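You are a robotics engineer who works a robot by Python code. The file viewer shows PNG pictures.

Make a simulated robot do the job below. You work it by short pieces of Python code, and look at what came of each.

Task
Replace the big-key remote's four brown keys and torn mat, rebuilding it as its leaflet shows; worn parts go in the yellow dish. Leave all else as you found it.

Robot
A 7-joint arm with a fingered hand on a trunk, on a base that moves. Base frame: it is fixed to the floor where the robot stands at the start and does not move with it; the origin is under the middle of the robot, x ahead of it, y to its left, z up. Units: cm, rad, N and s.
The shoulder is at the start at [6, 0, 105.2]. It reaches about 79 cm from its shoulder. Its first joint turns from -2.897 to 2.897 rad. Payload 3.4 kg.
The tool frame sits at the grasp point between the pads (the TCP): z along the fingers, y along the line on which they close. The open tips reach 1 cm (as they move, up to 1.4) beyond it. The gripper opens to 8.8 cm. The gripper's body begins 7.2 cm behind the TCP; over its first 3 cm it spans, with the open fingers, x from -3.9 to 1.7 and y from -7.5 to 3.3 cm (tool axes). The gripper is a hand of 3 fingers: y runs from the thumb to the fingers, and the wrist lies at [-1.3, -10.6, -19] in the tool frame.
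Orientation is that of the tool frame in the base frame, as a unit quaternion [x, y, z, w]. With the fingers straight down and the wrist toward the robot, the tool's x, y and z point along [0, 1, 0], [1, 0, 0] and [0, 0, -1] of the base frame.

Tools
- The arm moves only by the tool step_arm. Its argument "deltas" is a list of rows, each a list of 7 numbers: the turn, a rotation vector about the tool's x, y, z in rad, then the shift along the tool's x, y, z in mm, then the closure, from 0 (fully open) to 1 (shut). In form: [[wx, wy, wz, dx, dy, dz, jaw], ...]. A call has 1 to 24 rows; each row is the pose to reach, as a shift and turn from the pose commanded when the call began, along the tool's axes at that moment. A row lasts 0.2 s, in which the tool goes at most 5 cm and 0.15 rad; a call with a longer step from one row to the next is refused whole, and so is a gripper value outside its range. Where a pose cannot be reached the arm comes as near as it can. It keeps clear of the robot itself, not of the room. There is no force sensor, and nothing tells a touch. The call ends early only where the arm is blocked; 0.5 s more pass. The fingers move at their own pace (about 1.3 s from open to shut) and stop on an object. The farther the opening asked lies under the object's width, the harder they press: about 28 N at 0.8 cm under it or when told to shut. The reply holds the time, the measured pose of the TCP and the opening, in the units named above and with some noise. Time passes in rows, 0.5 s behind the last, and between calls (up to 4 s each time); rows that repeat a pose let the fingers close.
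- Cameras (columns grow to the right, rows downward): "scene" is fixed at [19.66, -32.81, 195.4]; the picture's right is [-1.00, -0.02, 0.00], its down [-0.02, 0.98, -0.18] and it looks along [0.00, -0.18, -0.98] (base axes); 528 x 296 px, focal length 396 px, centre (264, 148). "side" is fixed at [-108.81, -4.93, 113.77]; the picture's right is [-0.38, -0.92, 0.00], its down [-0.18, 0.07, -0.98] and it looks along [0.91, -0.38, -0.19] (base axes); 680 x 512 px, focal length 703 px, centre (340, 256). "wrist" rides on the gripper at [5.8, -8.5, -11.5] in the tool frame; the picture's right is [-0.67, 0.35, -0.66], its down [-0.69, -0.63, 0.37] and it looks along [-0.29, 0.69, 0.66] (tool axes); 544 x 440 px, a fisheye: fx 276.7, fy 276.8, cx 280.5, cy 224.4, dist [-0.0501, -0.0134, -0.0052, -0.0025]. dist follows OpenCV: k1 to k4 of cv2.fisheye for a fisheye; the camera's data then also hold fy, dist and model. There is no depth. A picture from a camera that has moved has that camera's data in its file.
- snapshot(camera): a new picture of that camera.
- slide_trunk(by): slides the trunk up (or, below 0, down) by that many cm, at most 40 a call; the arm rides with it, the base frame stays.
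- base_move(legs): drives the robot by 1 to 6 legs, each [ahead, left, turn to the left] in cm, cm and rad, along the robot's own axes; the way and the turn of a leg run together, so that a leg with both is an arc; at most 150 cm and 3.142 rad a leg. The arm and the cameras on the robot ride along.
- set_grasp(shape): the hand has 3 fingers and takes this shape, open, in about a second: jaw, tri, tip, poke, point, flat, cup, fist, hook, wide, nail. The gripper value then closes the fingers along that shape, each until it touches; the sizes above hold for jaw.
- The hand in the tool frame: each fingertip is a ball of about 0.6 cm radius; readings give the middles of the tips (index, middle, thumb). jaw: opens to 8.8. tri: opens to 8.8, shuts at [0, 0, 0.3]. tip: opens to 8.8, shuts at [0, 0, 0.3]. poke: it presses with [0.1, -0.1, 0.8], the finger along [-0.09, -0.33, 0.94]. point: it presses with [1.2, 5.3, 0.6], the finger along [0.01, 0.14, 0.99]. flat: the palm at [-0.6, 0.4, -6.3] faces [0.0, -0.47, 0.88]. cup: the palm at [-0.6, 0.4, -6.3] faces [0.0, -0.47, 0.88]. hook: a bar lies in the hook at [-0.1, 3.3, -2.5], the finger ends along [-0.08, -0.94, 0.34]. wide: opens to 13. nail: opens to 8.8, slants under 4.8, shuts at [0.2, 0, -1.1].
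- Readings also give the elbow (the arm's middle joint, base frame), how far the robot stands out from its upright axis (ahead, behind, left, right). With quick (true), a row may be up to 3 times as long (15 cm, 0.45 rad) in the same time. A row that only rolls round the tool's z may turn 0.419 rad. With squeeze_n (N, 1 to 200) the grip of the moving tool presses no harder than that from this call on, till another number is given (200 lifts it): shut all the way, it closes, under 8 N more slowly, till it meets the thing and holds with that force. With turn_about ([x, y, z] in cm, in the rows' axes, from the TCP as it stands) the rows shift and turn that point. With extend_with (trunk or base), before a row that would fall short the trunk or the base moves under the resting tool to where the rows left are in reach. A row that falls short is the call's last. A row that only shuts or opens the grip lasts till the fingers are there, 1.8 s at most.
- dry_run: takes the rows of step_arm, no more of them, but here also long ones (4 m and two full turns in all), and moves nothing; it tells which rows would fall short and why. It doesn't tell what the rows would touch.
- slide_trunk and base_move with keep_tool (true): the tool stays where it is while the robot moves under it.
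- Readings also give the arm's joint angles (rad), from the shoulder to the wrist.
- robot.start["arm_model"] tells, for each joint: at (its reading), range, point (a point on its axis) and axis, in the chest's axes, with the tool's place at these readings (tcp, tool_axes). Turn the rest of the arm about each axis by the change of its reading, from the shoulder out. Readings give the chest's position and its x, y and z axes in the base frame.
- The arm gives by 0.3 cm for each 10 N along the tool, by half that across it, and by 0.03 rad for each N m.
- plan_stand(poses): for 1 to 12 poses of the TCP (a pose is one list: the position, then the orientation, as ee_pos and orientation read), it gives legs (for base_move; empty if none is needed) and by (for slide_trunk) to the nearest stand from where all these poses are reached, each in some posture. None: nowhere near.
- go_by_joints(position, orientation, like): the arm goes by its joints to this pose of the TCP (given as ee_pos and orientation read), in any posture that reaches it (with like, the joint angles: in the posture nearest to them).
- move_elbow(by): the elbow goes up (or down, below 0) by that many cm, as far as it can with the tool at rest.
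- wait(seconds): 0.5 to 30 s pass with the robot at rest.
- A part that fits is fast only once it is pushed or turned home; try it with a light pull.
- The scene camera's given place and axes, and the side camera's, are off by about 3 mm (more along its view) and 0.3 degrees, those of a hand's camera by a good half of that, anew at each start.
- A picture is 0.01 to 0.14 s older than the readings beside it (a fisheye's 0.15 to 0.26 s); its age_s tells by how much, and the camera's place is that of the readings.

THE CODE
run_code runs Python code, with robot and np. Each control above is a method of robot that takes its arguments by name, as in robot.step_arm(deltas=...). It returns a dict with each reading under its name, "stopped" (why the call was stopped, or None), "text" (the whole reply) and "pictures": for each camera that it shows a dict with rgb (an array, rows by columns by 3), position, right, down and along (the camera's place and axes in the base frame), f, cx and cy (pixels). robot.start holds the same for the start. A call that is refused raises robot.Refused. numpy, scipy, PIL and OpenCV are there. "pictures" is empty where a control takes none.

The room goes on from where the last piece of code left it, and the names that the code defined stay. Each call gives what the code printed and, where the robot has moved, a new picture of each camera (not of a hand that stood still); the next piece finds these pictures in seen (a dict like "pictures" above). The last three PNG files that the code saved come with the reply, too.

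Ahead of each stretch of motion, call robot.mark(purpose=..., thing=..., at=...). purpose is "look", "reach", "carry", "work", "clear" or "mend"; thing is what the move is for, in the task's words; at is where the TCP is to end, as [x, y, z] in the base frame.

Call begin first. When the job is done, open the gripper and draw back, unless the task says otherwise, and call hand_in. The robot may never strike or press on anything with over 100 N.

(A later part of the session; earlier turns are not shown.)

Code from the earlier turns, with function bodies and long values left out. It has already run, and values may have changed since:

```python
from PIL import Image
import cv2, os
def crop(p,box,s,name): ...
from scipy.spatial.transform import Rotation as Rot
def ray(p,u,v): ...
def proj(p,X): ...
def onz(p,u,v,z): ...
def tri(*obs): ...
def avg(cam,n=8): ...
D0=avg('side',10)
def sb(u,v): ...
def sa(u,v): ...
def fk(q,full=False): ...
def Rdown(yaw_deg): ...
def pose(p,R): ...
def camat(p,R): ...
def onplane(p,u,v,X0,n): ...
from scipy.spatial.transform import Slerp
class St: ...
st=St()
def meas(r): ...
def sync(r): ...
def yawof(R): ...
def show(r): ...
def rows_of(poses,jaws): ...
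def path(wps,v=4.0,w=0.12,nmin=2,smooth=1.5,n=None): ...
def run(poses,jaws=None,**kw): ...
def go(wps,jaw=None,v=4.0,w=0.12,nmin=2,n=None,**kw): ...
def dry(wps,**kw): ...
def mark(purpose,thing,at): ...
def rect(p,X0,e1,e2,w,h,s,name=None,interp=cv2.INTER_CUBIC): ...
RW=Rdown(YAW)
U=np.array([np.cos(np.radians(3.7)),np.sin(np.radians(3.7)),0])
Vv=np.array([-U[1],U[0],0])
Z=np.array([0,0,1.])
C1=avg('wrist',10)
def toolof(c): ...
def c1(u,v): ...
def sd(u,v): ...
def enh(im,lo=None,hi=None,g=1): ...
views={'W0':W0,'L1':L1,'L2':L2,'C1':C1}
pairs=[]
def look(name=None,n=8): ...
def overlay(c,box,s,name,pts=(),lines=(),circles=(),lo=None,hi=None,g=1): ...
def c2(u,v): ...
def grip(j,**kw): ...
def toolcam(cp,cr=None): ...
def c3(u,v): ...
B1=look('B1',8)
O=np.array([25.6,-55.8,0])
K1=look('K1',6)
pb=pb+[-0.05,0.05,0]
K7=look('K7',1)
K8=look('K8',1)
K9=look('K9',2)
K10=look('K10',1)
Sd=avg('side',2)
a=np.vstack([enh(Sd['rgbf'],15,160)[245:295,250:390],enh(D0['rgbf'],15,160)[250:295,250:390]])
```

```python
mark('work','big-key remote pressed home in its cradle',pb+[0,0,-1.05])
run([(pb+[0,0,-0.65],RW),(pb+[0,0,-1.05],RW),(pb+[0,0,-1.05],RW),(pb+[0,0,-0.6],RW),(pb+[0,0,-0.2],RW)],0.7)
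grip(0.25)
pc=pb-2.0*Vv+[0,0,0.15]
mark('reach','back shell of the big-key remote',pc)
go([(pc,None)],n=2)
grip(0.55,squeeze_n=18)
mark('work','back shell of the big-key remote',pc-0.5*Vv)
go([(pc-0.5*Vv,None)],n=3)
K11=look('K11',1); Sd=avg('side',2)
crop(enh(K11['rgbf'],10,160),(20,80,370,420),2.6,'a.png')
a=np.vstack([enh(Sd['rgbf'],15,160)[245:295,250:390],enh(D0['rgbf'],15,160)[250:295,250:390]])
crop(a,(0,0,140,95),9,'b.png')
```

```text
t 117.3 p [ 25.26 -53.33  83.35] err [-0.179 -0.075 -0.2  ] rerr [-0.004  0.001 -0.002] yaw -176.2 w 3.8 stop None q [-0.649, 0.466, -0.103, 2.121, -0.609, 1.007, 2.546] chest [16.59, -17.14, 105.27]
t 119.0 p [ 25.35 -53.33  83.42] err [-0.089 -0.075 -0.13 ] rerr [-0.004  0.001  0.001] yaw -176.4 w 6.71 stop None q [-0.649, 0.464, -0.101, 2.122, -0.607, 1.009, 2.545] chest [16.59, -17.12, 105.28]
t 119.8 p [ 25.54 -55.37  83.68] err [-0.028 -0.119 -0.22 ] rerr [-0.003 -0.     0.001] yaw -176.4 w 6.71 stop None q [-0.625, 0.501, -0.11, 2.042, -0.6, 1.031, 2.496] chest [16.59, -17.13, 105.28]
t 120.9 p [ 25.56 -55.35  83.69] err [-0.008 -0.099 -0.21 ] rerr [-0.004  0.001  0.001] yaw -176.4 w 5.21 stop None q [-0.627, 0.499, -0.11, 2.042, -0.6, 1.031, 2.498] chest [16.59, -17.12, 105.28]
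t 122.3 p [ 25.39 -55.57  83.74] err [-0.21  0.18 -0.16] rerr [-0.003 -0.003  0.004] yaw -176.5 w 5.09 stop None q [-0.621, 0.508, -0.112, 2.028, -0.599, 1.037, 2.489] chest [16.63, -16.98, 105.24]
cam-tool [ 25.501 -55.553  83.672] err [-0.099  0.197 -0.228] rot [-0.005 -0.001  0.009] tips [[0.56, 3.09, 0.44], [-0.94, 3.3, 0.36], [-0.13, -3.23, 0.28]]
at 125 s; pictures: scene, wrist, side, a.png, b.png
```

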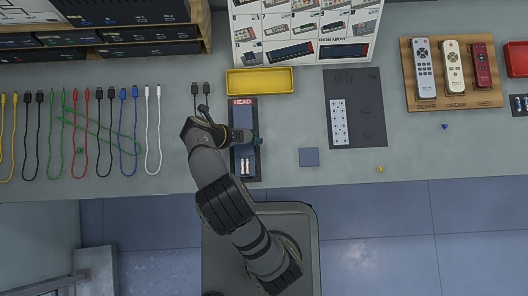

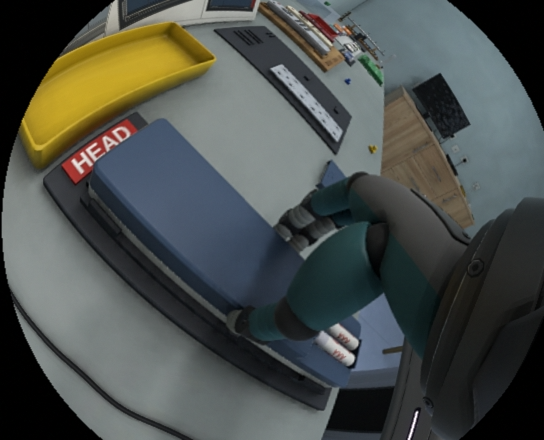

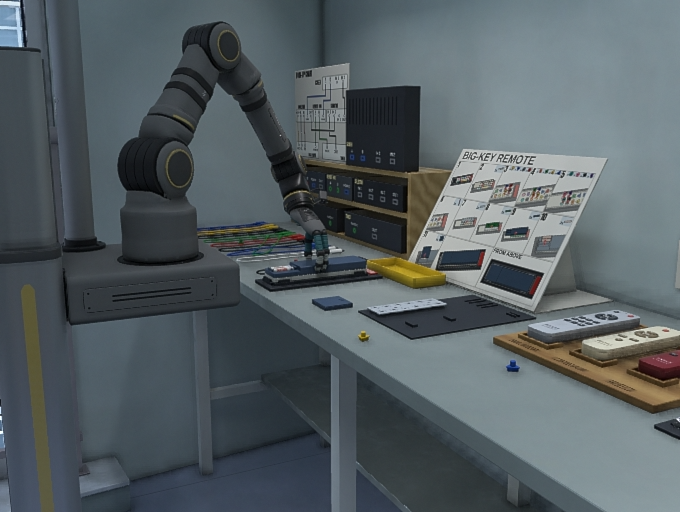

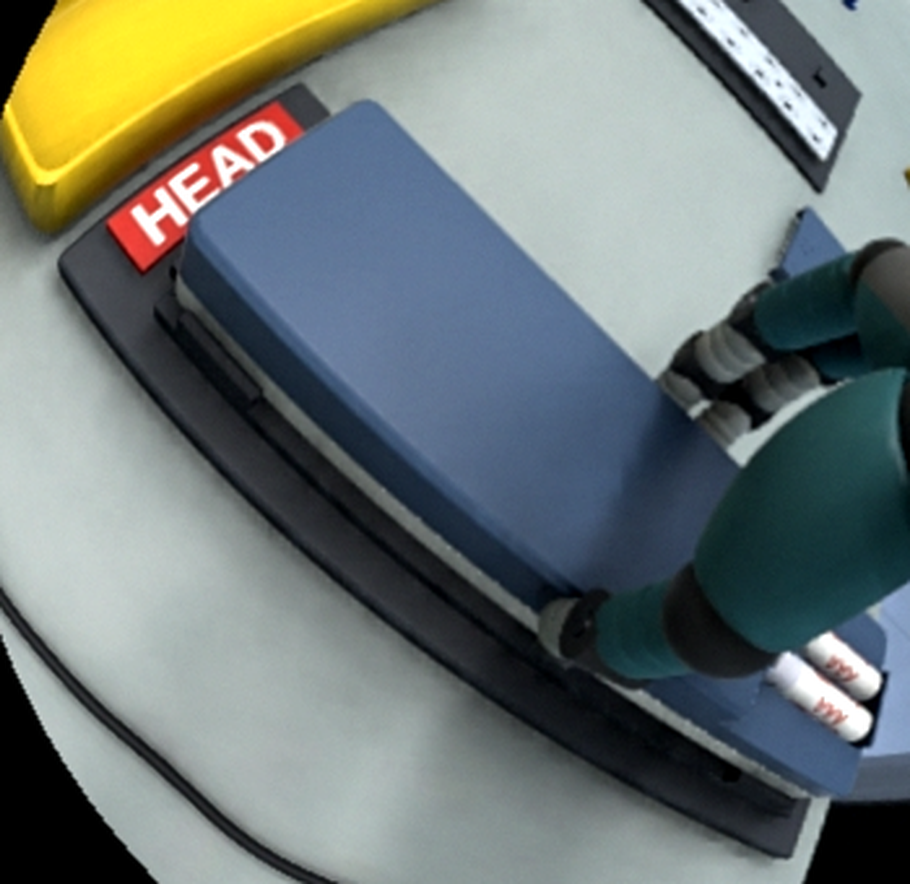

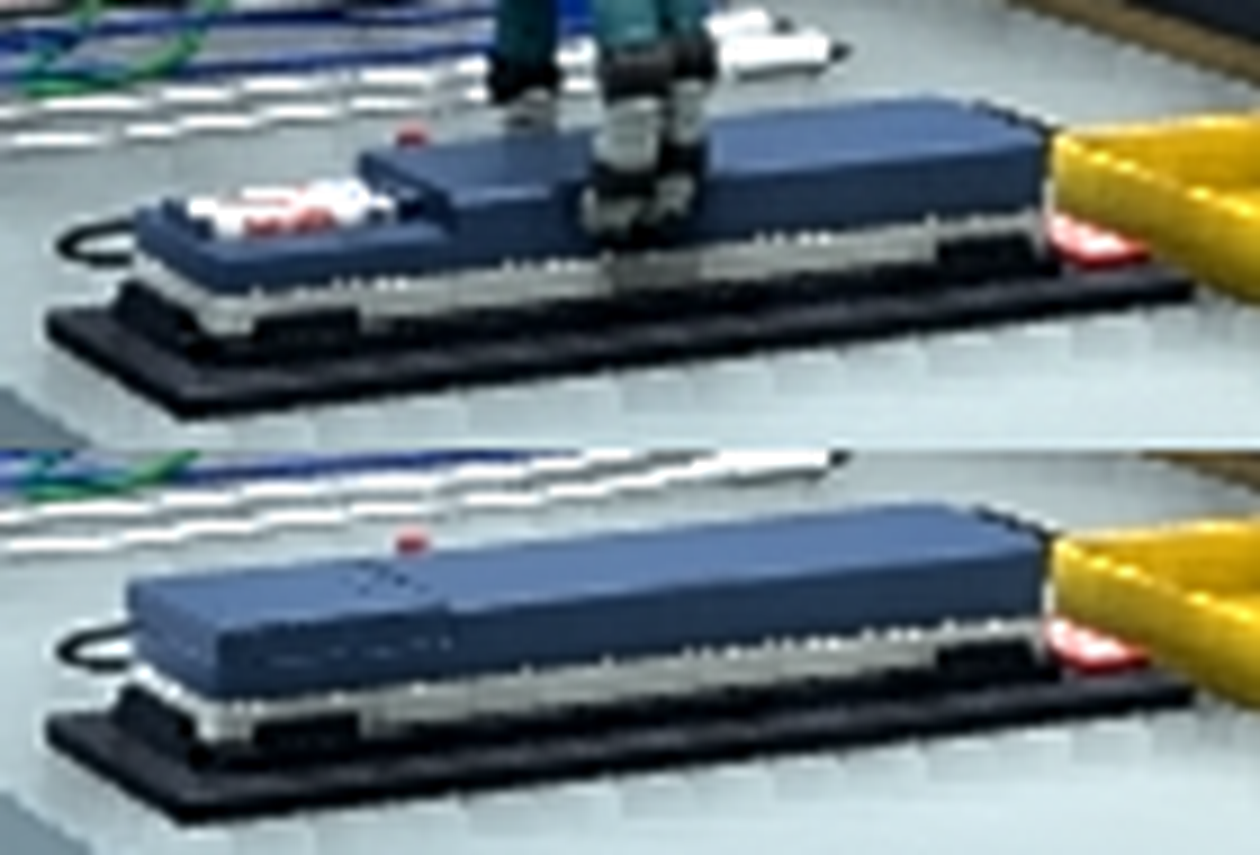

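```python
from scipy.optimize import least_squares
from scipy import ndimage as ndi
# mean mount from all (ee, camera) pairs
cps=np.array([e[1].T@(c['position']-e[0]) for e,c in pairs]); crs=Rot.from_matrix(np.array([e[1].T@np.stack([c['right'],c['down'],c['along']],1) for e,c in pairs]))
print(cps.mean(0),cps.std(0),len(cps)); CAMP=cps.mean(0); CAMR=crs.mean().as_matrix(); print(CAMR.T)
MC=np.array([-2.3,-62.4,0])
ims=[]
for n in ('L1','L2','B1','B2','B3','C1','K1','W0'):
    ims.append(rect(views[n],MC+4*U-9*Vv+80.9*Z,-U,Vv,8,18,22))
Image.fromarray(np.hstack(ims)).save('a.png')
```

```text
[  5.841  -8.464 -11.631] [0.091 0.091 0.076] 25
[[-0.67   0.349 -0.655]
 [-0.686 -0.629  0.366]
 [-0.285  0.694  0.661]]
at 125 s; pictures: a.png
```

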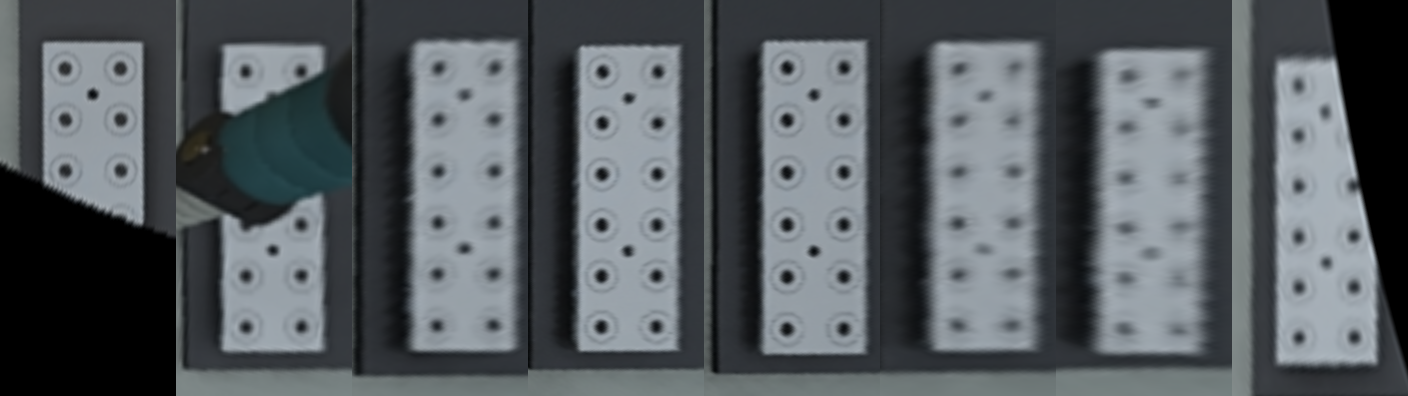

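```python
def dots(c,ctr,zz=80.9,s=30,rows=range(6)):
    X0=ctr+4.5*U-9.5*Vv+zz*Z; im=rect(c,X0,-U,Vv,9,19,s).astype(float).mean(2)
    g=ndi.gaussian_filter(im,0.15*s)-ndi.gaussian_filter(im,0.5*s)
    grid=np.array([(4.5+a,9.5+(i-2.5)*2.33) for i in range(6) for a in(-1.25,1.25)])*s
    best=None
    for dx in np.arange(-1.2,1.2,0.05):
        for dy in np.arange(-1.1,1.1,0.05):
            q=grid+np.array([dx,dy])*s; v=np.clip(ndi.map_coordinates(g,[q[:,1],q[:,0]],order=1),-25,5).sum()
            if best is None or v<best[0]: best=(v,q)
    out=[]
    for k,q in enumerate(best[1]):
        x,y=q.round().astype(int); h=int(0.45*s); w=im[y-h:y+h+1,x-h:x+h+1]
        bg=np.percentile(w,75); ring=im[y-h-4:y+h+5,x-h-4:x+h+5]; edge=np.r_[ring[0],ring[-1],ring[:,0],ring[:,-1]]
        if bg<90 or edge.min()<0.72*bg or w.min()>0.85*bg: continue
        wt=np.clip((bg-w)-0.35*(bg-w.min()),0,None); yy,xx=np.mgrid[-h:h+1,-h:h+1]
        a=(x+(wt*xx).sum()/wt.sum()+.5)/s; b=(y+(wt*yy).sum()/wt.sum()+.5)/s
        out.append((k,proj(c,X0-a*U+b*Vv)))
    return out
obs={}
for n in ('W0','L1','L2','C1','C2','B1','B2','B3','K1','K9','C12'):
    obs[n]=dots(views[n],MC); print(n,len(obs[n]),end='; ')
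# fingertip silhouettes: outline points picked automatically (ball end against the bright bench)
ims=[]
ct=toolcam(CAMP+[-0.23,-0.06,-0.04],CAMR)
for n in ('L2','B3','C2'):
    c=views[n]; T=c.get('tips',np.array(robot.start['fingertips'])); cc=dict(ct); cc['rgbf']=c['rgbf']; cc['rgb']=c['rgb']
    for k,t in enumerate((T[:2].mean(0),T[2])):
        u,v=proj(cc,t).round().astype(int); overlay(cc,(u-24,v-24,u+24,v+24),9,'t.png',circles=[(x,0.55) for x in T],lo=10,hi=170); ims.append(np.array(Image.open('t.png')))
Image.fromarray(np.vstack([np.hstack(ims[0::2]),np.hstack(ims[1::2])])).save('a.png'); os.remove('t.png')
```

```text
W0 9; L1 6; L2 5; C1 12; C2 12; B1 10; B2 12; B3 11; K1 12; K9 12; C12 12;
at 125 s; pictures: a.png
```

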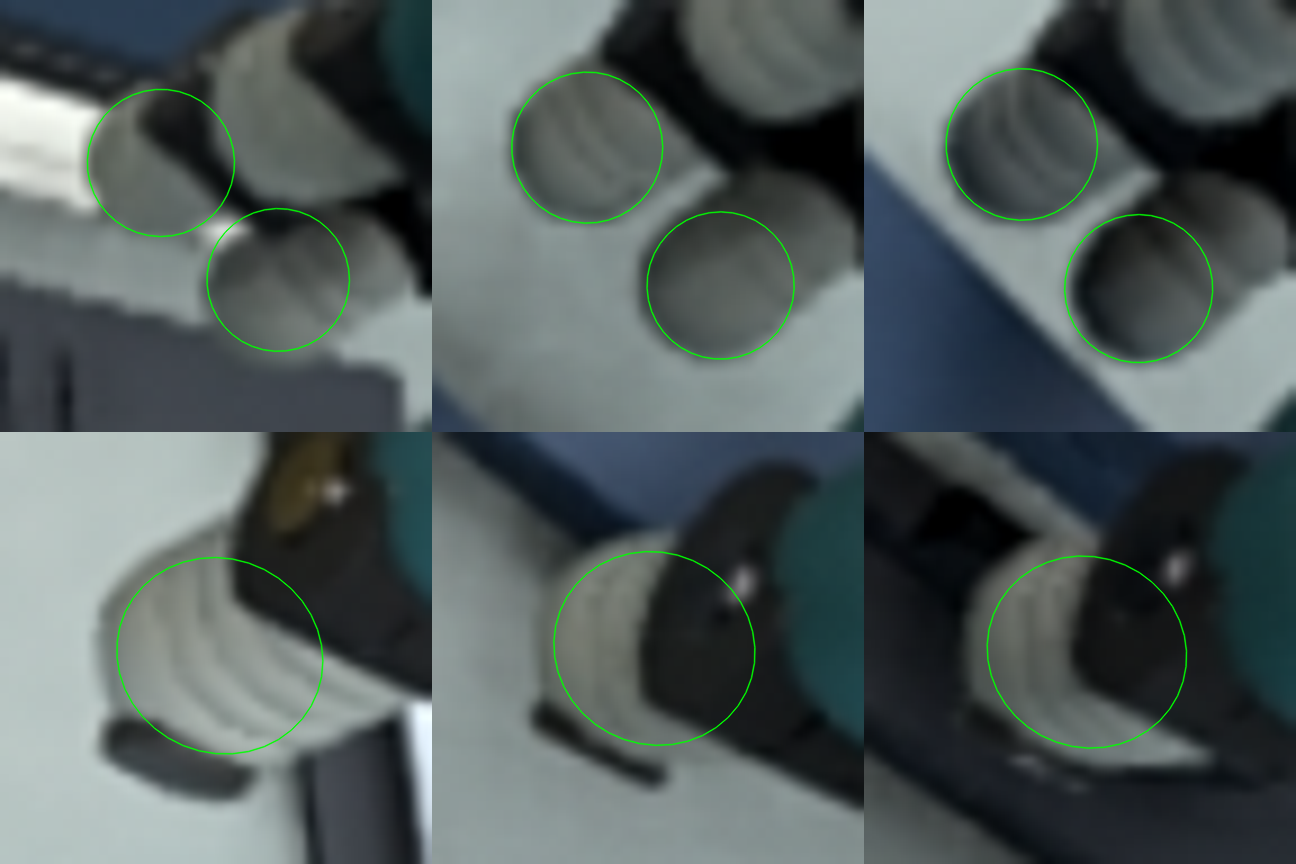

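```python
tipobs=[]
for n in ('L2','B3','C2'):
    T=views[n].get('tips',np.array(robot.start['fingertips']))
    for t,d in zip(T,[(-0.2,0.1),(-0.2,0.5),(-0.3,0.1)]): tipobs.append((t,proj(ct,t)+d))
def cal(c,D=None,e=None):
    """true camera of a picture: reported pose, mount error D (tool axes), pose error e (base axes)"""
    D=DM if D is None else D
    p,R=toolof(c)
    if e is not None: p=p+e[:3]; R=Rot.from_rotvec(e[3:]).as_matrix()@R
    o=dict(c); M=R@Rot.from_rotvec(D[3:]).as_matrix()@CAMR; o['position']=p+R@(CAMP+D[:3])
    o['right'],o['down'],o['along']=M[:,0],M[:,1],M[:,2]; o['tool']=(p,R); return o
names=list(obs)
def res(x):
    D=x[:6]; m=x[6:12]; out=[D[:3]/0.2,D[3:]/0.0035]
    u=np.array([np.cos(m[3]),np.sin(m[3]),0]); v=np.array([-u[1],u[0],0])
    G=np.array([m[:3]-a*m[4]*u+(i-2.5)*m[5]*v for i in range(6) for a in(-1,1)])
    for j,n in enumerate(names):
        e=x[12+6*j:18+6*j]; c=cal(views[n],D,e); out+= [e[:3]/0.07,e[3:]/0.0015]
        for k,uv in obs[n]: out.append((proj(c,G[k])-uv)/0.3)
    c=toolcam(CAMP+D[:3],Rot.from_rotvec(D[3:]).as_matrix()@CAMR)
    for t,uv in tipobs: out.append((proj(c,t)-uv)/1.0)
    return np.concatenate(out)
xi=np.r_[-0.2,0,0,0,0,0,-2.3,-62.4,80.9,0.065,1.25,2.33,np.zeros(6*len(names))]
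sol=least_squares(res,xi,loss='soft_l1'); x=sol.x; sg=np.sqrt(np.diag(np.linalg.inv(sol.jac.T@sol.jac)))
print('D',x[:6]*[1,1,1,1e3,1e3,1e3],sg[:6]*[1,1,1,1e3,1e3,1e3]); print('mat',x[6:12],sg[6:12],np.degrees(x[9]),'rms',np.sqrt(np.mean(sol.fun**2)))
for j,n in enumerate(names): print(n,x[12+6*j:18+6*j]*[1,1,1,1e3,1e3,1e3])
DM=x[:6].copy(); MAT=x[6:12].copy(); EE={n:x[12+6*j:18+6*j].copy() for j,n in enumerate(names)}
cB1=cal(B1,e=EE['B1']); cC1=cal(C1,e=EE['C1']); cK1=cal(K1,e=EE['K1'])
im=rect(cB1,O+5*U+1.5*Vv+83.3*Z,-U,Vv,10,10.5,100); Image.fromarray(enh(im,10,170,0.8)).save('a.png')
```

```text
D [-0.132 -0.115 -0.131  0.608 -4.133 -0.423] [0.04  0.047 0.055 1.809 1.328 1.71 ]
mat [ -2.805 -62.172  81.104   0.068   1.251   2.312] [0.053 0.054 0.078 0.002 0.007 0.006] 3.900233635588219 rms 0.5405777323216281
W0 [-0.038 -0.004  0.007 -0.261  0.337 -0.47 ]
L1 [-0.001  0.186  0.     0.604  0.008  0.197]
L2 [ 0.017 -0.036 -0.05  -0.464 -0.387 -0.006]
C1 [-0.022  0.029  0.003  0.186  0.216 -0.655]
C2 [-0.007  0.027  0.097 -0.227  0.96  -0.306]
B1 [ 0.179  0.018 -0.066  0.359 -0.611  0.389]
B2 [-0.014  0.007  0.094  0.308  0.23   0.451]
B3 [ 0.004 -0.062 -0.228 -0.139 -0.349 -0.234]
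K1 [-0.023 -0.118  0.129 -0.199  1.042  1.126]
K9 [ 0.036 -0.024 -0.024  0.217 -0.317  0.467]
C12 [-0.022  0.025 -0.007  0.156  0.002 -0.592]
at 125 s; pictures: a.png
```

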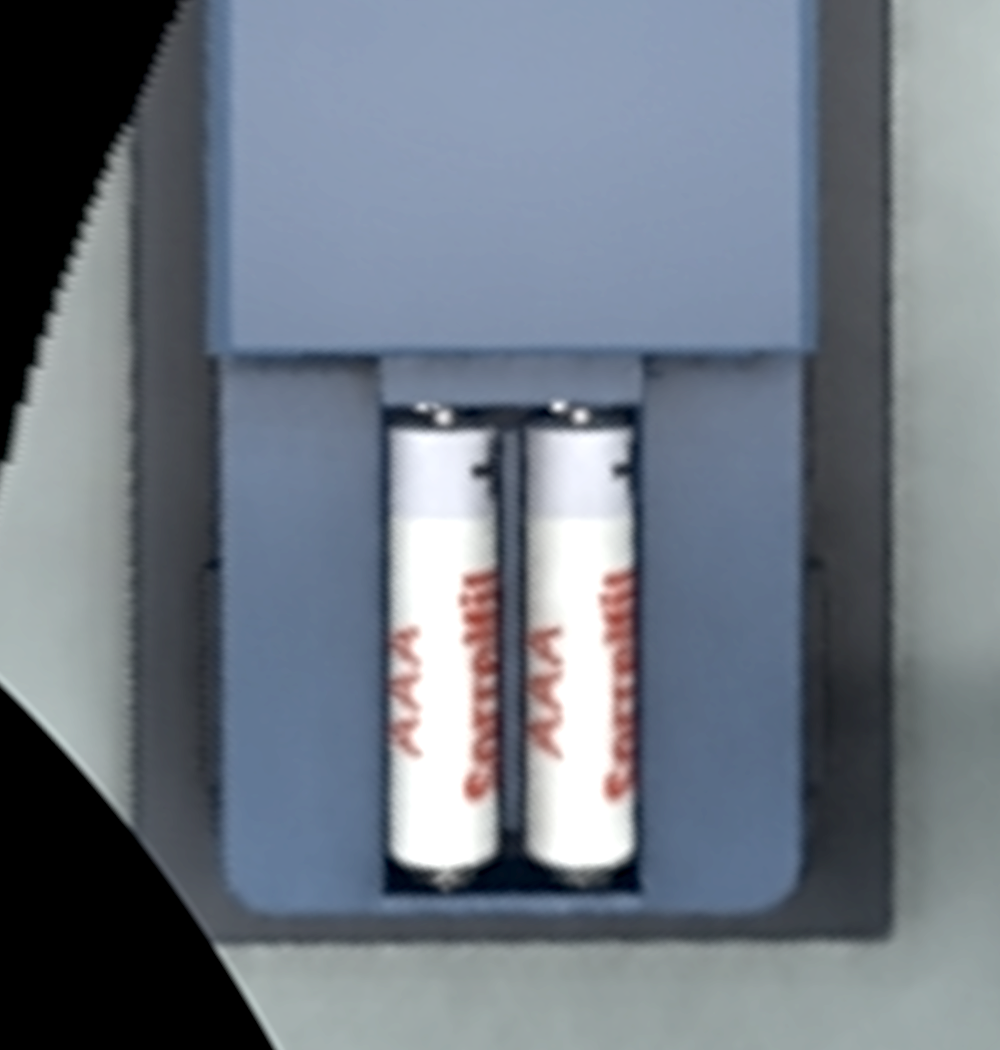

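```python
O=np.array([25.6,-55.8,0])-0.11*U+0.1*Vv
def grid(im,s,x0,y0,sx=1,sy=1,step=1,col=(255,255,0)):
    im=im.copy()
    for a in np.arange(np.ceil(min(x0,x0+sx*im.shape[1]/s)),max(x0,x0+sx*im.shape[1]/s),step):
        X=int((a-x0)*sx*s); cv2.line(im,(X,0),(X,8),col,1); cv2.putText(im,'%g'%a,(X+2,20),0,0.4,col,1)
    for b in np.arange(np.ceil(min(y0,y0+sy*im.shape[0]/s)),max(y0,y0+sy*im.shape[0]/s),step):
        Y=int((b-y0)*sy*s); cv2.line(im,(0,Y),(10,Y),col,1); cv2.putText(im,'%g'%b,(12,Y+4),0,0.4,col,1)
    return im
ims=[]
for c in (cK1,cC1,cal(K9,e=EE['K9'])):
    im=rect(c,O+2.9*U-12*Vv+85*Z,Vv,-Z,24,6,60); ims.append(grid(enh(im,10,130,0.8),60,-12,85,1,-1))
Image.fromarray(np.vstack(ims)).save('a.png')
ims=[]
for c,z in ((cK1,84.08),(cal(K9,e=EE['K9']),81.57)):
    im=rect(c,O+5*U-13*Vv+z*Z,Vv,-U,26,9,55); ims.append(grid(enh(im,10,130,0.8),55,-13,5,1,-1))
Image.fromarray(np.vstack(ims)).save('b.png')
```

```text
at 125 s; pictures: a.png, b.png
```

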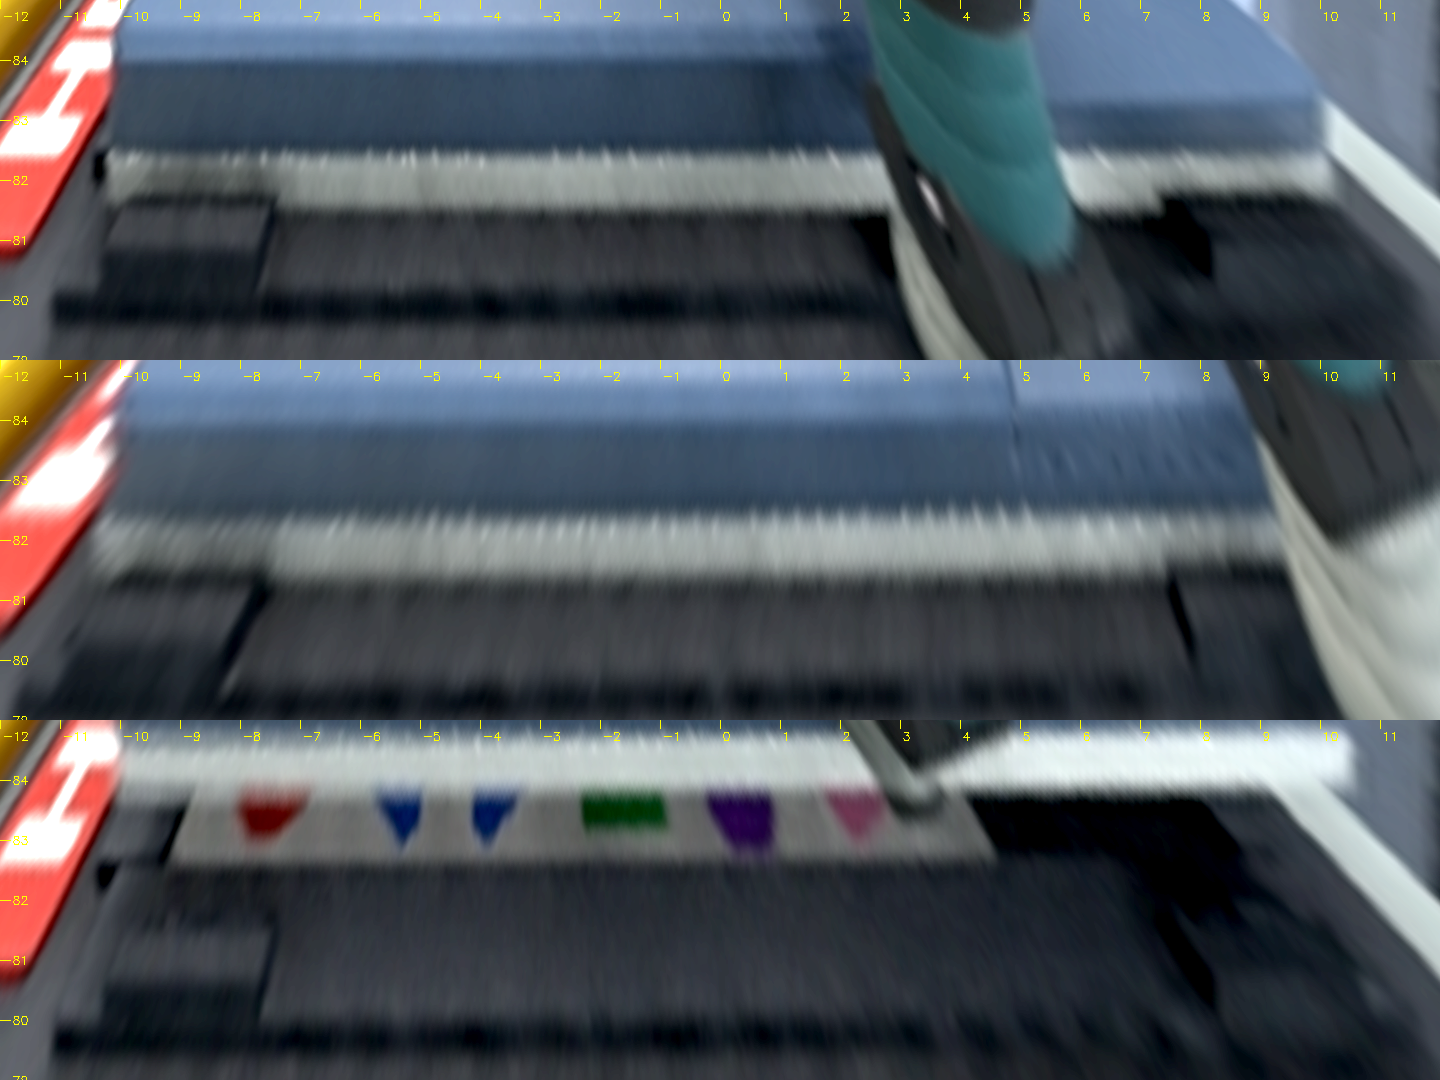

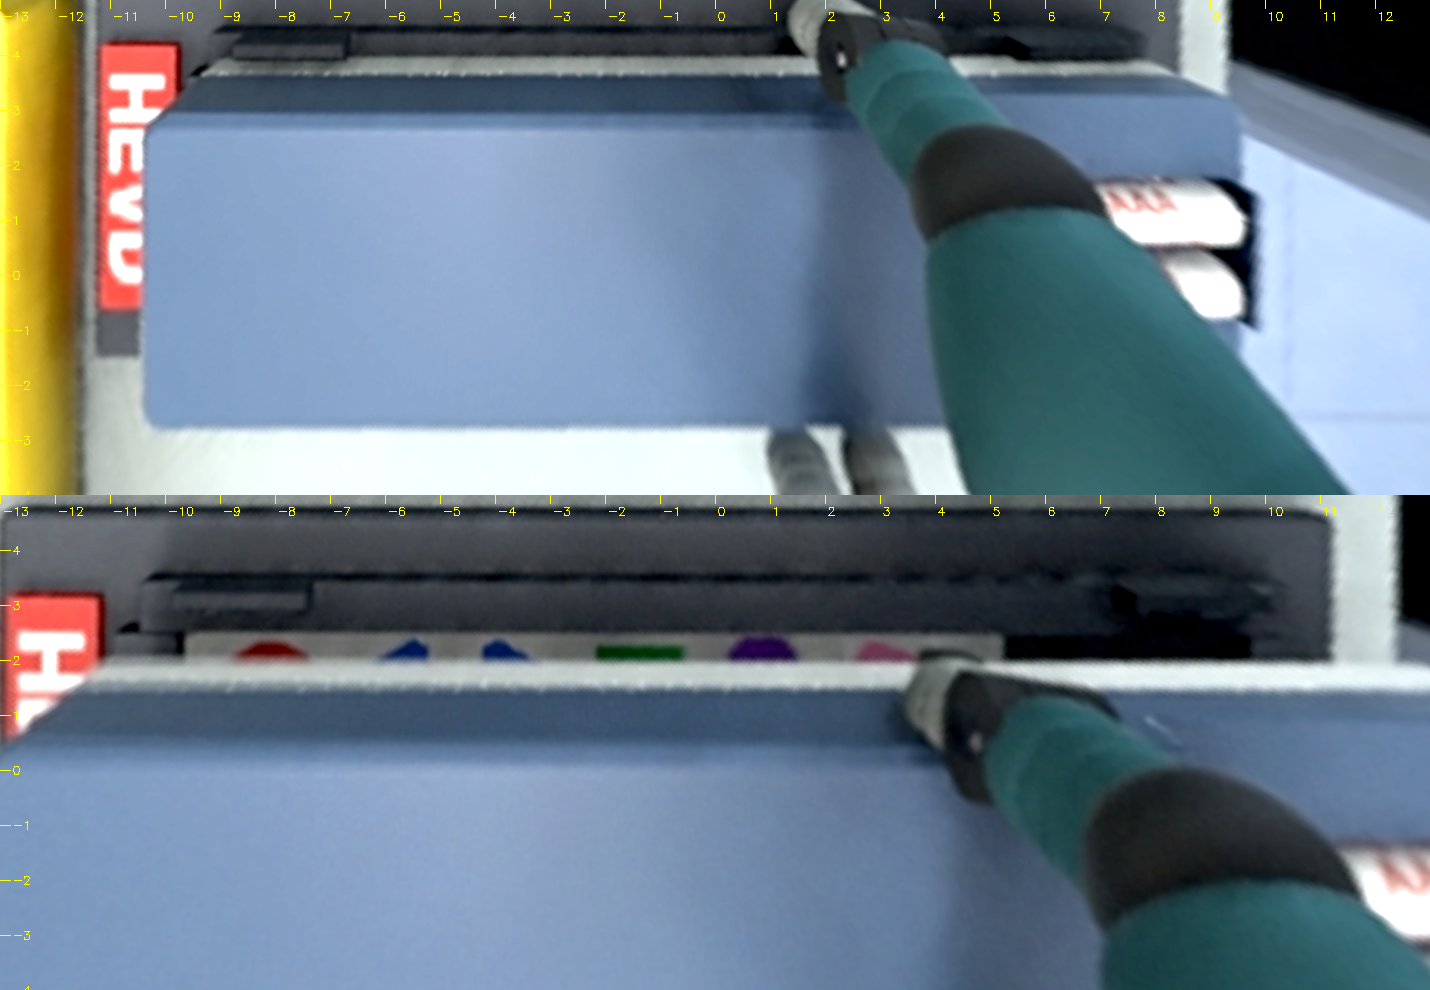

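```python
def align(d_tool,d_world,tilt,side=-U):
    a=d_tool/np.linalg.norm(d_tool); b=d_world/np.linalg.norm(d_world)
    R1=Rot.align_vectors([b],[a])[0].as_matrix(); best=None
    for t in np.linspace(-np.pi,np.pi,3601):
        R=Rot.from_rotvec(b*t).as_matrix()@R1
        if R[2,2]<0:
            e=abs(R[:,2]@side-np.sin(np.radians(tilt)))
            if best is None or e<best[0]: best=(e,R)
    return best[1]
def prypose(T,uth,zth=82.15,vth=-5.9,dz=1.05,du=0.15,tilt=33,ang=0):
    d=np.array(T[1])-np.array(T[2]); L=np.linalg.norm(d); sv=np.sqrt(L*L-dz*dz-du*du)
    R=align(d,du*U-sv*Vv+dz*Z,tilt); R=Rot.from_rotvec(-U*ang).as_matrix()@R
    th=O+uth*U+vth*Vv+zth*Z
    return th-R@np.array(T[2]),R
Tn=np.array([[0.5,1.9,0.3],[-0.9,1.9,0.33],[0,-1.9,0.28]])
pp,Rp=prypose(Tn,4.2)
def loc(X): X=np.array(X)-O; return np.stack([X@U,X@Vv,X[...,2]],-1)
print(pp,Rp); print(loc(pp+Tn@Rp.T)); print('cam',loc(pp+Rp@CAMP),'wrist',loc(pp+Rp@[-1.3,-10.6,-19]),'thumb base',loc(pp+Rp@[-0.5,-5,-7]))
p2,R2=prypose(Tn,2.2,ang=0.25); print(loc(p2+Tn@R2.T),'cam',loc(p2+R2@CAMP),'wrist',loc(p2+R2@[-1.3,-10.6,-19]))
mid=Slerp([0,1],Rot.from_matrix([RW,Rp]))(0.5).as_matrix()
dry([(pc+[0,0,3],RW),(pp+[-2,2,6],mid),(pp+[0.8,0,2.5],Rp),(pp,Rp),(p2,R2)])
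```

```text
[ 30.771 -63.033  82.656] [[ 0.796  0.299 -0.527]
 [ 0.16  -0.943 -0.293]
 [-0.584  0.149 -0.798]]
[[ 5.493 -9.499 82.407]
 [ 4.35  -9.659 83.2  ]
 [ 4.2   -5.9   82.15 ]]
cam [13.826  4.108 87.273] wrist [11.584  7.286 97.006] thumb base [ 7.025 -1.1   87.792]
[[ 3.493 -9.324 83.289]
 [ 2.35  -9.282 84.097]
 [ 2.2   -5.9   82.15 ]] cam [11.826  5.065 84.638] wrist [ 9.584 10.551 93.282]
21 every row is in reach
fingertips at the last pose, as now bent (base frame): [[29.8, -65.8, 83.7], [28.6, -66.0, 84.5], [27.6, -60.3, 81.5]]
at 131 s; pictures: scene, wrist, side
```

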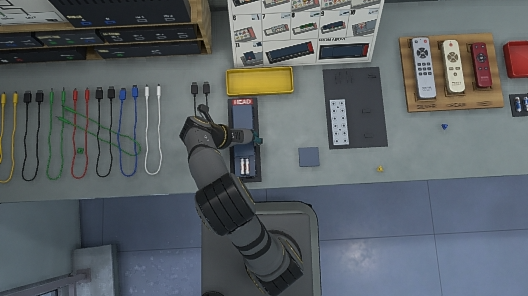

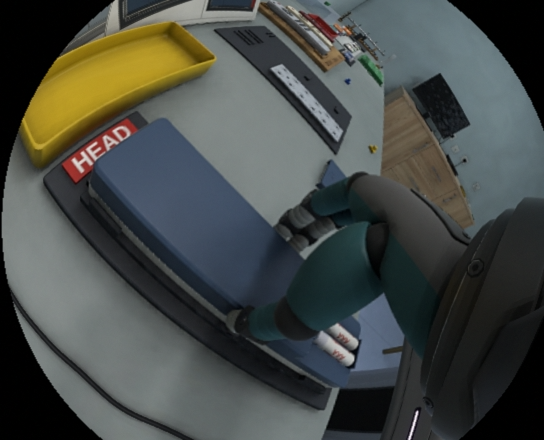

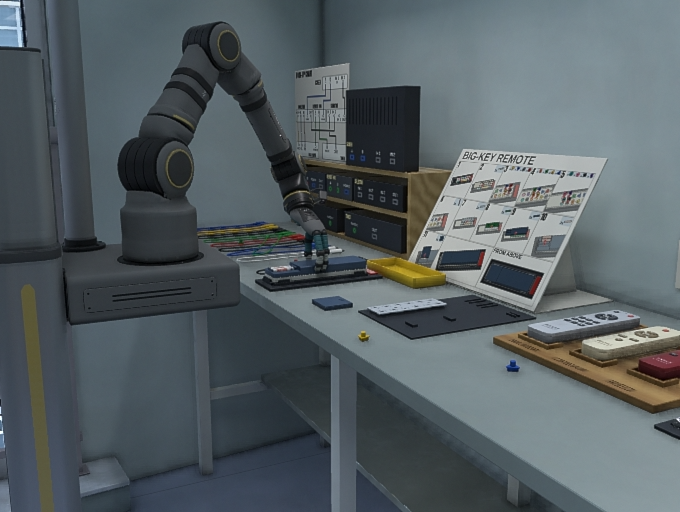

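```python
mark('clear','back shell of the big-key remote',pc+[0,0,3])
run([(pc-0.15*Vv,RW),(pc,RW)],[0.55,0.25]); 
if st.last['width']<6.2: grip(0.25)
mark('reach','seam of the big-key remote shells',pp)
ps=path([(pc+[0,0,3],RW),(pp+[-2,2,6],mid),(pp+[0.8,0,2.5],Rp),(pp+[0,0,0.1],Rp)],v=3.5,w=0.13)
js=[0.25 if i<4 else 0.715 for i in range(len(ps))]
r=run(ps,js,squeeze_n=200)
Y1=look('Y1',6); Sd=avg('side',2)
c=cal(Y1); p,R=c['tool']; tips=p+Y1['tips']@R.T; print(loc(tips))
def Wp(u,v,z): return O+u*U+v*Vv+z*Z
RL=[[Wp(2.9,-10.4,82.5),Wp(2.9,10.4,82.5)],[Wp(2.9,-7.4,81.5),Wp(2.9,7.4,81.5)],[Wp(2.9,-10,83.97),Wp(2.9,4.9,83.97)],[Wp(3.5,-10.4,81.5),Wp(3.5,10.4,81.5)],[Wp(3.3,-7.4,81.5),Wp(3.3,-7.4,82.05),Wp(3.3,-9.9,82.05)]]
overlay(c,(150,150,370,400),4.5,'a.png',lines=RL,circles=[(t,r_) for t,r_ in zip(tips,(.56,.6,.65))],lo=10,hi=150,g=0.8)
```

```text
t 132.9 p [ 25.61 -55.35  83.77] err [ 0.042 -0.099 -0.13 ] rerr [-0.004  0.001 -0.   ] yaw -176.3 w 6.29 stop None q [-0.627, 0.499, -0.11, 2.044, -0.602, 1.031, 2.498] chest [16.44, -17.3, 105.09]
t 137.3 p [ 30.7  -63.12  82.58] err [-0.071 -0.087 -0.176] rerr [ 0.001 -0.002  0.001] yaw -72.5 w 2.53 stop None q [-0.77, 0.6, -0.138, 2.187, -1.892, 0.761, 1.991] chest [16.45, -17.29, 105.09]
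cam-tool [ 30.475 -63.174  82.6  ] err [-0.296 -0.14  -0.156] rot [ 0.001 -0.001  0.001] tips [[0.51, 1.8, 0.35], [-0.89, 1.79, 0.32], [0.06, -1.9, 0.24]]
[[ 5.143 -9.537 82.289]
 [ 4.031 -9.67  83.129]
 [ 3.968 -6.003 82.093]]
at 137 s; pictures: scene, wrist, side, a.png
```

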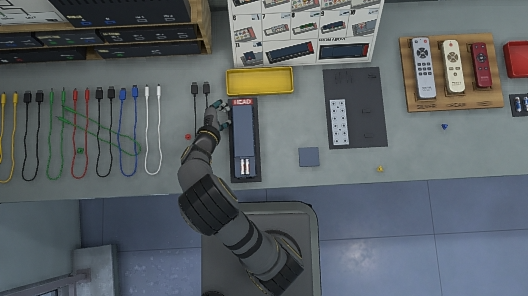

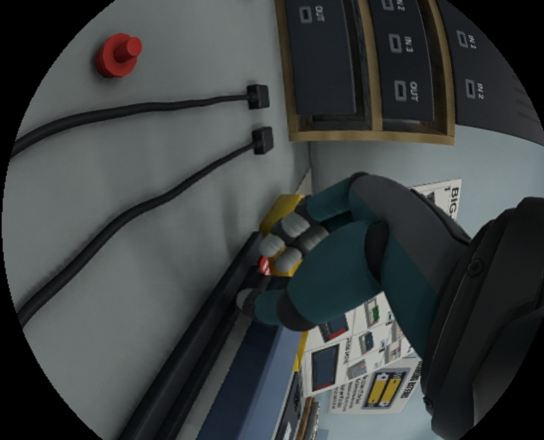

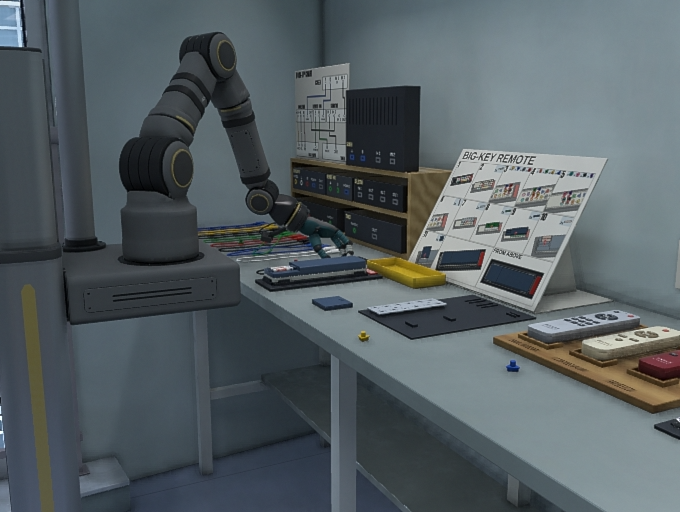

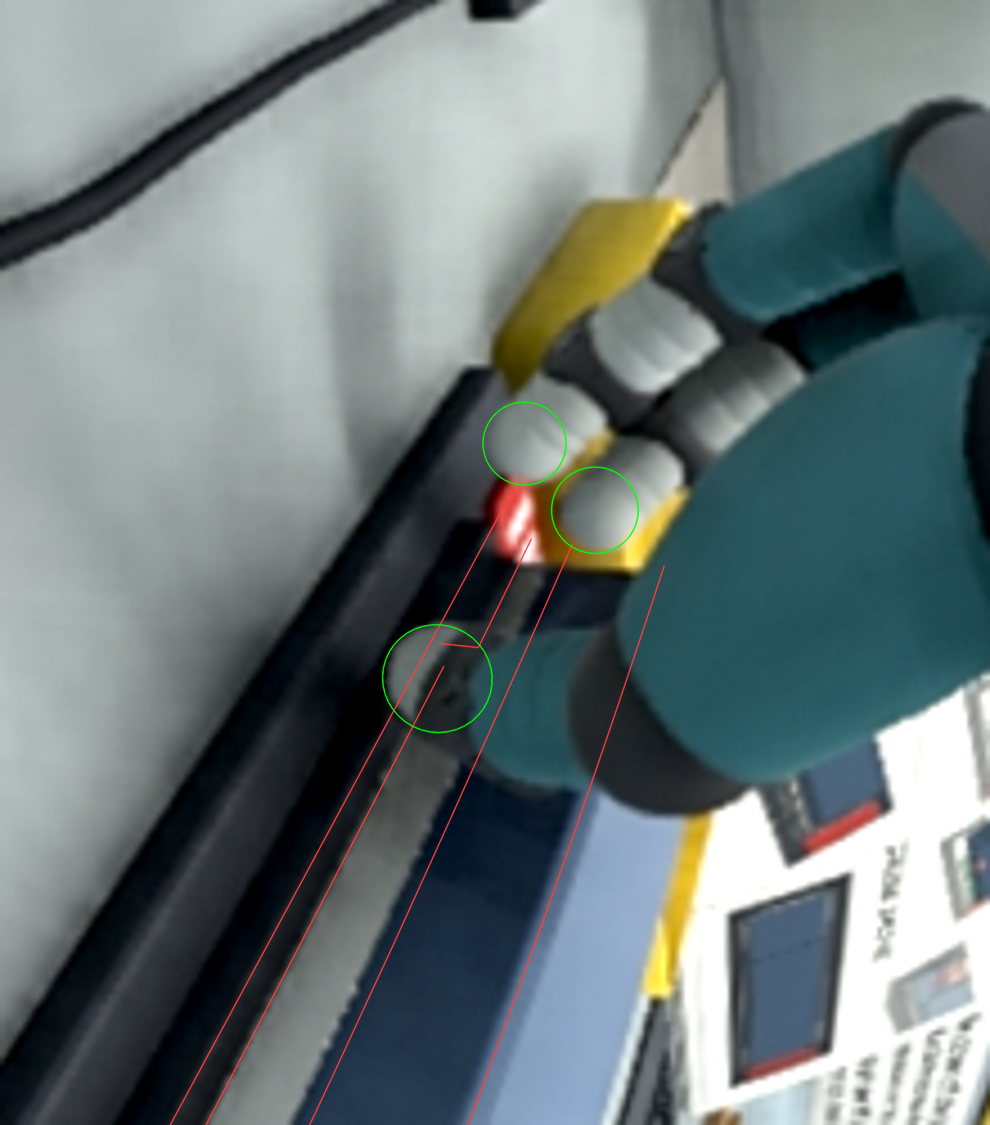

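```python
ee=Y1['ee'][0]; pcam=toolof(Y1)[0]; eY=np.r_[(ee-pcam)/2,0,0,0]
cY=cal(Y1,e=eY); print(loc(cY['position']),loc(cK1['position']),loc(cC1['position']))
im=rect(cY,O+2.9*U-12*Vv+85*Z,Vv,-Z,18,6,80); a=grid(enh(im,5,110,0.7),80,-12,85,1,-1,0.5)
im=rect(cK1,O+2.9*U-12*Vv+85*Z,Vv,-Z,18,6,80); b=grid(enh(im,5,110,0.7),80,-12,85,1,-1,0.5)
Image.fromarray(np.vstack([a,b])).save('a.png')
def prof(c,v0,v1):
    im=rect(c,O+2.9*U+v0*Vv+85.5*Z,Vv,-Z,v1-v0,9,50).astype(float); g=im.mean(1); d=np.linalg.norm(ndi.gaussian_filter1d(g,1.5,axis=0,order=1),axis=1)
    pk=[i for i in range(1,len(d)-1) if d[i]>d[i-1] and d[i]>=d[i+1] and d[i]>0.6]
    return [(round(85.5-(i+.5)/50,2),round(float(ndi.gaussian_filter1d(g.mean(1),1.5,order=1)[i]),1)) for i in pk]
print('Y1',prof(cY,-2.5,0.5)); print('K1',prof(cK1,-2.5,0.5)); print('C1',prof(cC1,-2.5,0.5))
```

```text
[13.593  4.121 87.375] [ 8.696 -3.428 95.432] [ 8.76   1.735 99.562]
Y1 [(85.39, -6.2), (85.27, 21.2), (85.15, -8.1), (84.11, -3.1), (83.87, -5.1), (82.37, -0.9), (82.25, 9.7), (82.11, -0.4), (81.65, -1.1), (81.41, -6.8), (81.27, 0.5), (81.15, 0.9), (81.03, -1.8), (80.69, -0.4), (80.49, 2.2), (80.23, 0.5), (79.77, 1.5), (79.61, -2.4), (79.45, -1.7), (78.99, -0.7), (78.85, 6.0), (78.57, 1.6), (77.75, 0.4), (77.59, 0.4), (77.51, 0.4)]
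K1 [(84.57, -1.2), (84.03, -1.8), (82.73, -0.4), (82.43, 3.7), (82.11, -0.4), (81.53, -3.3), (81.21, 0.4), (80.19, -0.8), (79.61, 1.0)]
C1 [(84.67, -1.7), (83.99, -1.5), (82.75, -0.4), (82.35, 2.9), (81.43, -2.5), (79.63, -0.8), (79.03, 0.9)]
at 137 s; pictures: a.png
```

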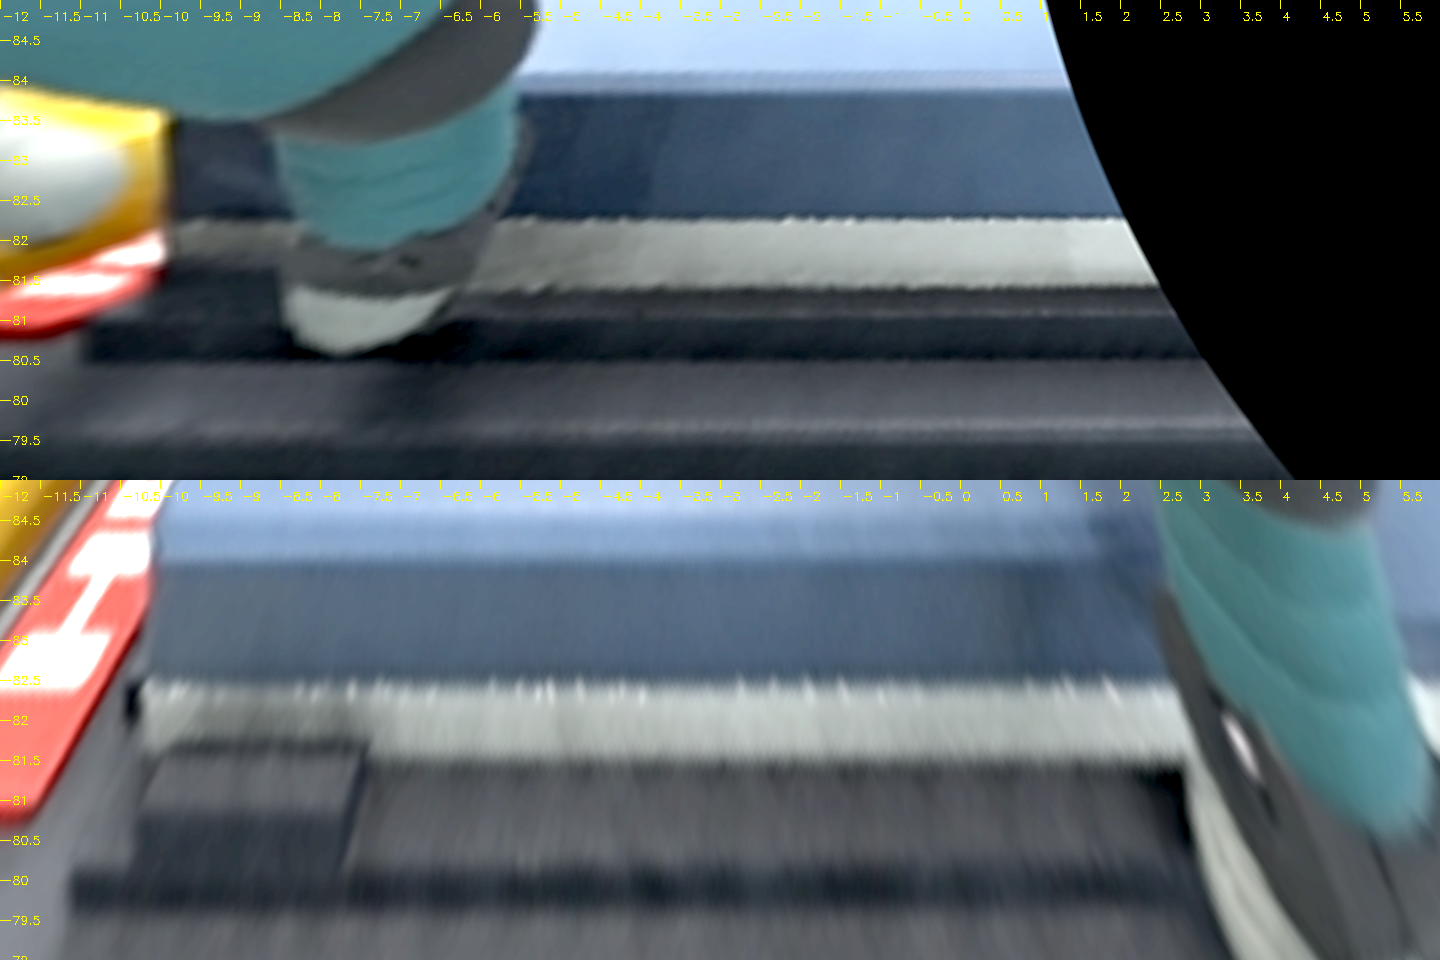

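```python
py0=st.p.copy()
pcont=py0-0.6*U+0.45*Vv-0.12*Z
mark('work','seam of the big-key remote shells',pcont-1.2*U-0.2*Z)
go([(pcont,Rp),(pcont-0.25*U-0.25*Z,Rp),(pcont-1.2*U-0.25*Z,Rp)],n=7)
def pryview(nm):
    Y=look(nm,2); Sd=avg('side',2)
    e=np.r_[(Y['ee'][0]-toolof(Y)[0])/2,0,0,0]; c=cal(Y,e=e); p,R=c['tool']; tips=p+Y['tips']@R.T; print(loc(tips))
    overlay(c,(170,200,370,440),4.5,'a.png',lo=10,hi=150,g=0.8)
    im=rect(c,O+2.8*U-12*Vv+85*Z,Vv,-Z,18,5,75); Image.fromarray(grid(enh(im,5,110,0.7),75,-12,85,1,-1,1)).save('c.png')
    a=np.vstack([enh(Sd['rgbf'],15,160)[240:295,250:390],enh(D0['rgbf'],15,160)[250:295,250:390]])
    crop(a,(0,0,140,100),8,'b.png'); return Y
Y2=pryview('Y2')
```

```text
t 139.2 p [ 29.86 -62.58  82.7 ] err [0.915 0.12  0.314] rerr [-0.002  0.009 -0.005] yaw -72.1 w 2.65 stop None q [-0.752, 0.569, -0.145, 2.238, -1.953, 0.749, 2.037] chest [16.76, -16.91, 105.18]
cam-tool [ 29.745 -62.577  82.784] err [0.8   0.124 0.399] rot [-0.002  0.011 -0.004] tips [[0.51, 1.8, 0.35], [-0.9, 1.88, 0.28], [0.28, -1.6, 0.2]]
[[ 4.526 -8.894 82.434]
 [ 3.441 -9.114 83.314]
 [ 3.6   -5.62  82.183]]
at 140 s; pictures: scene, wrist, side, a.png, c.png, b.png
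```

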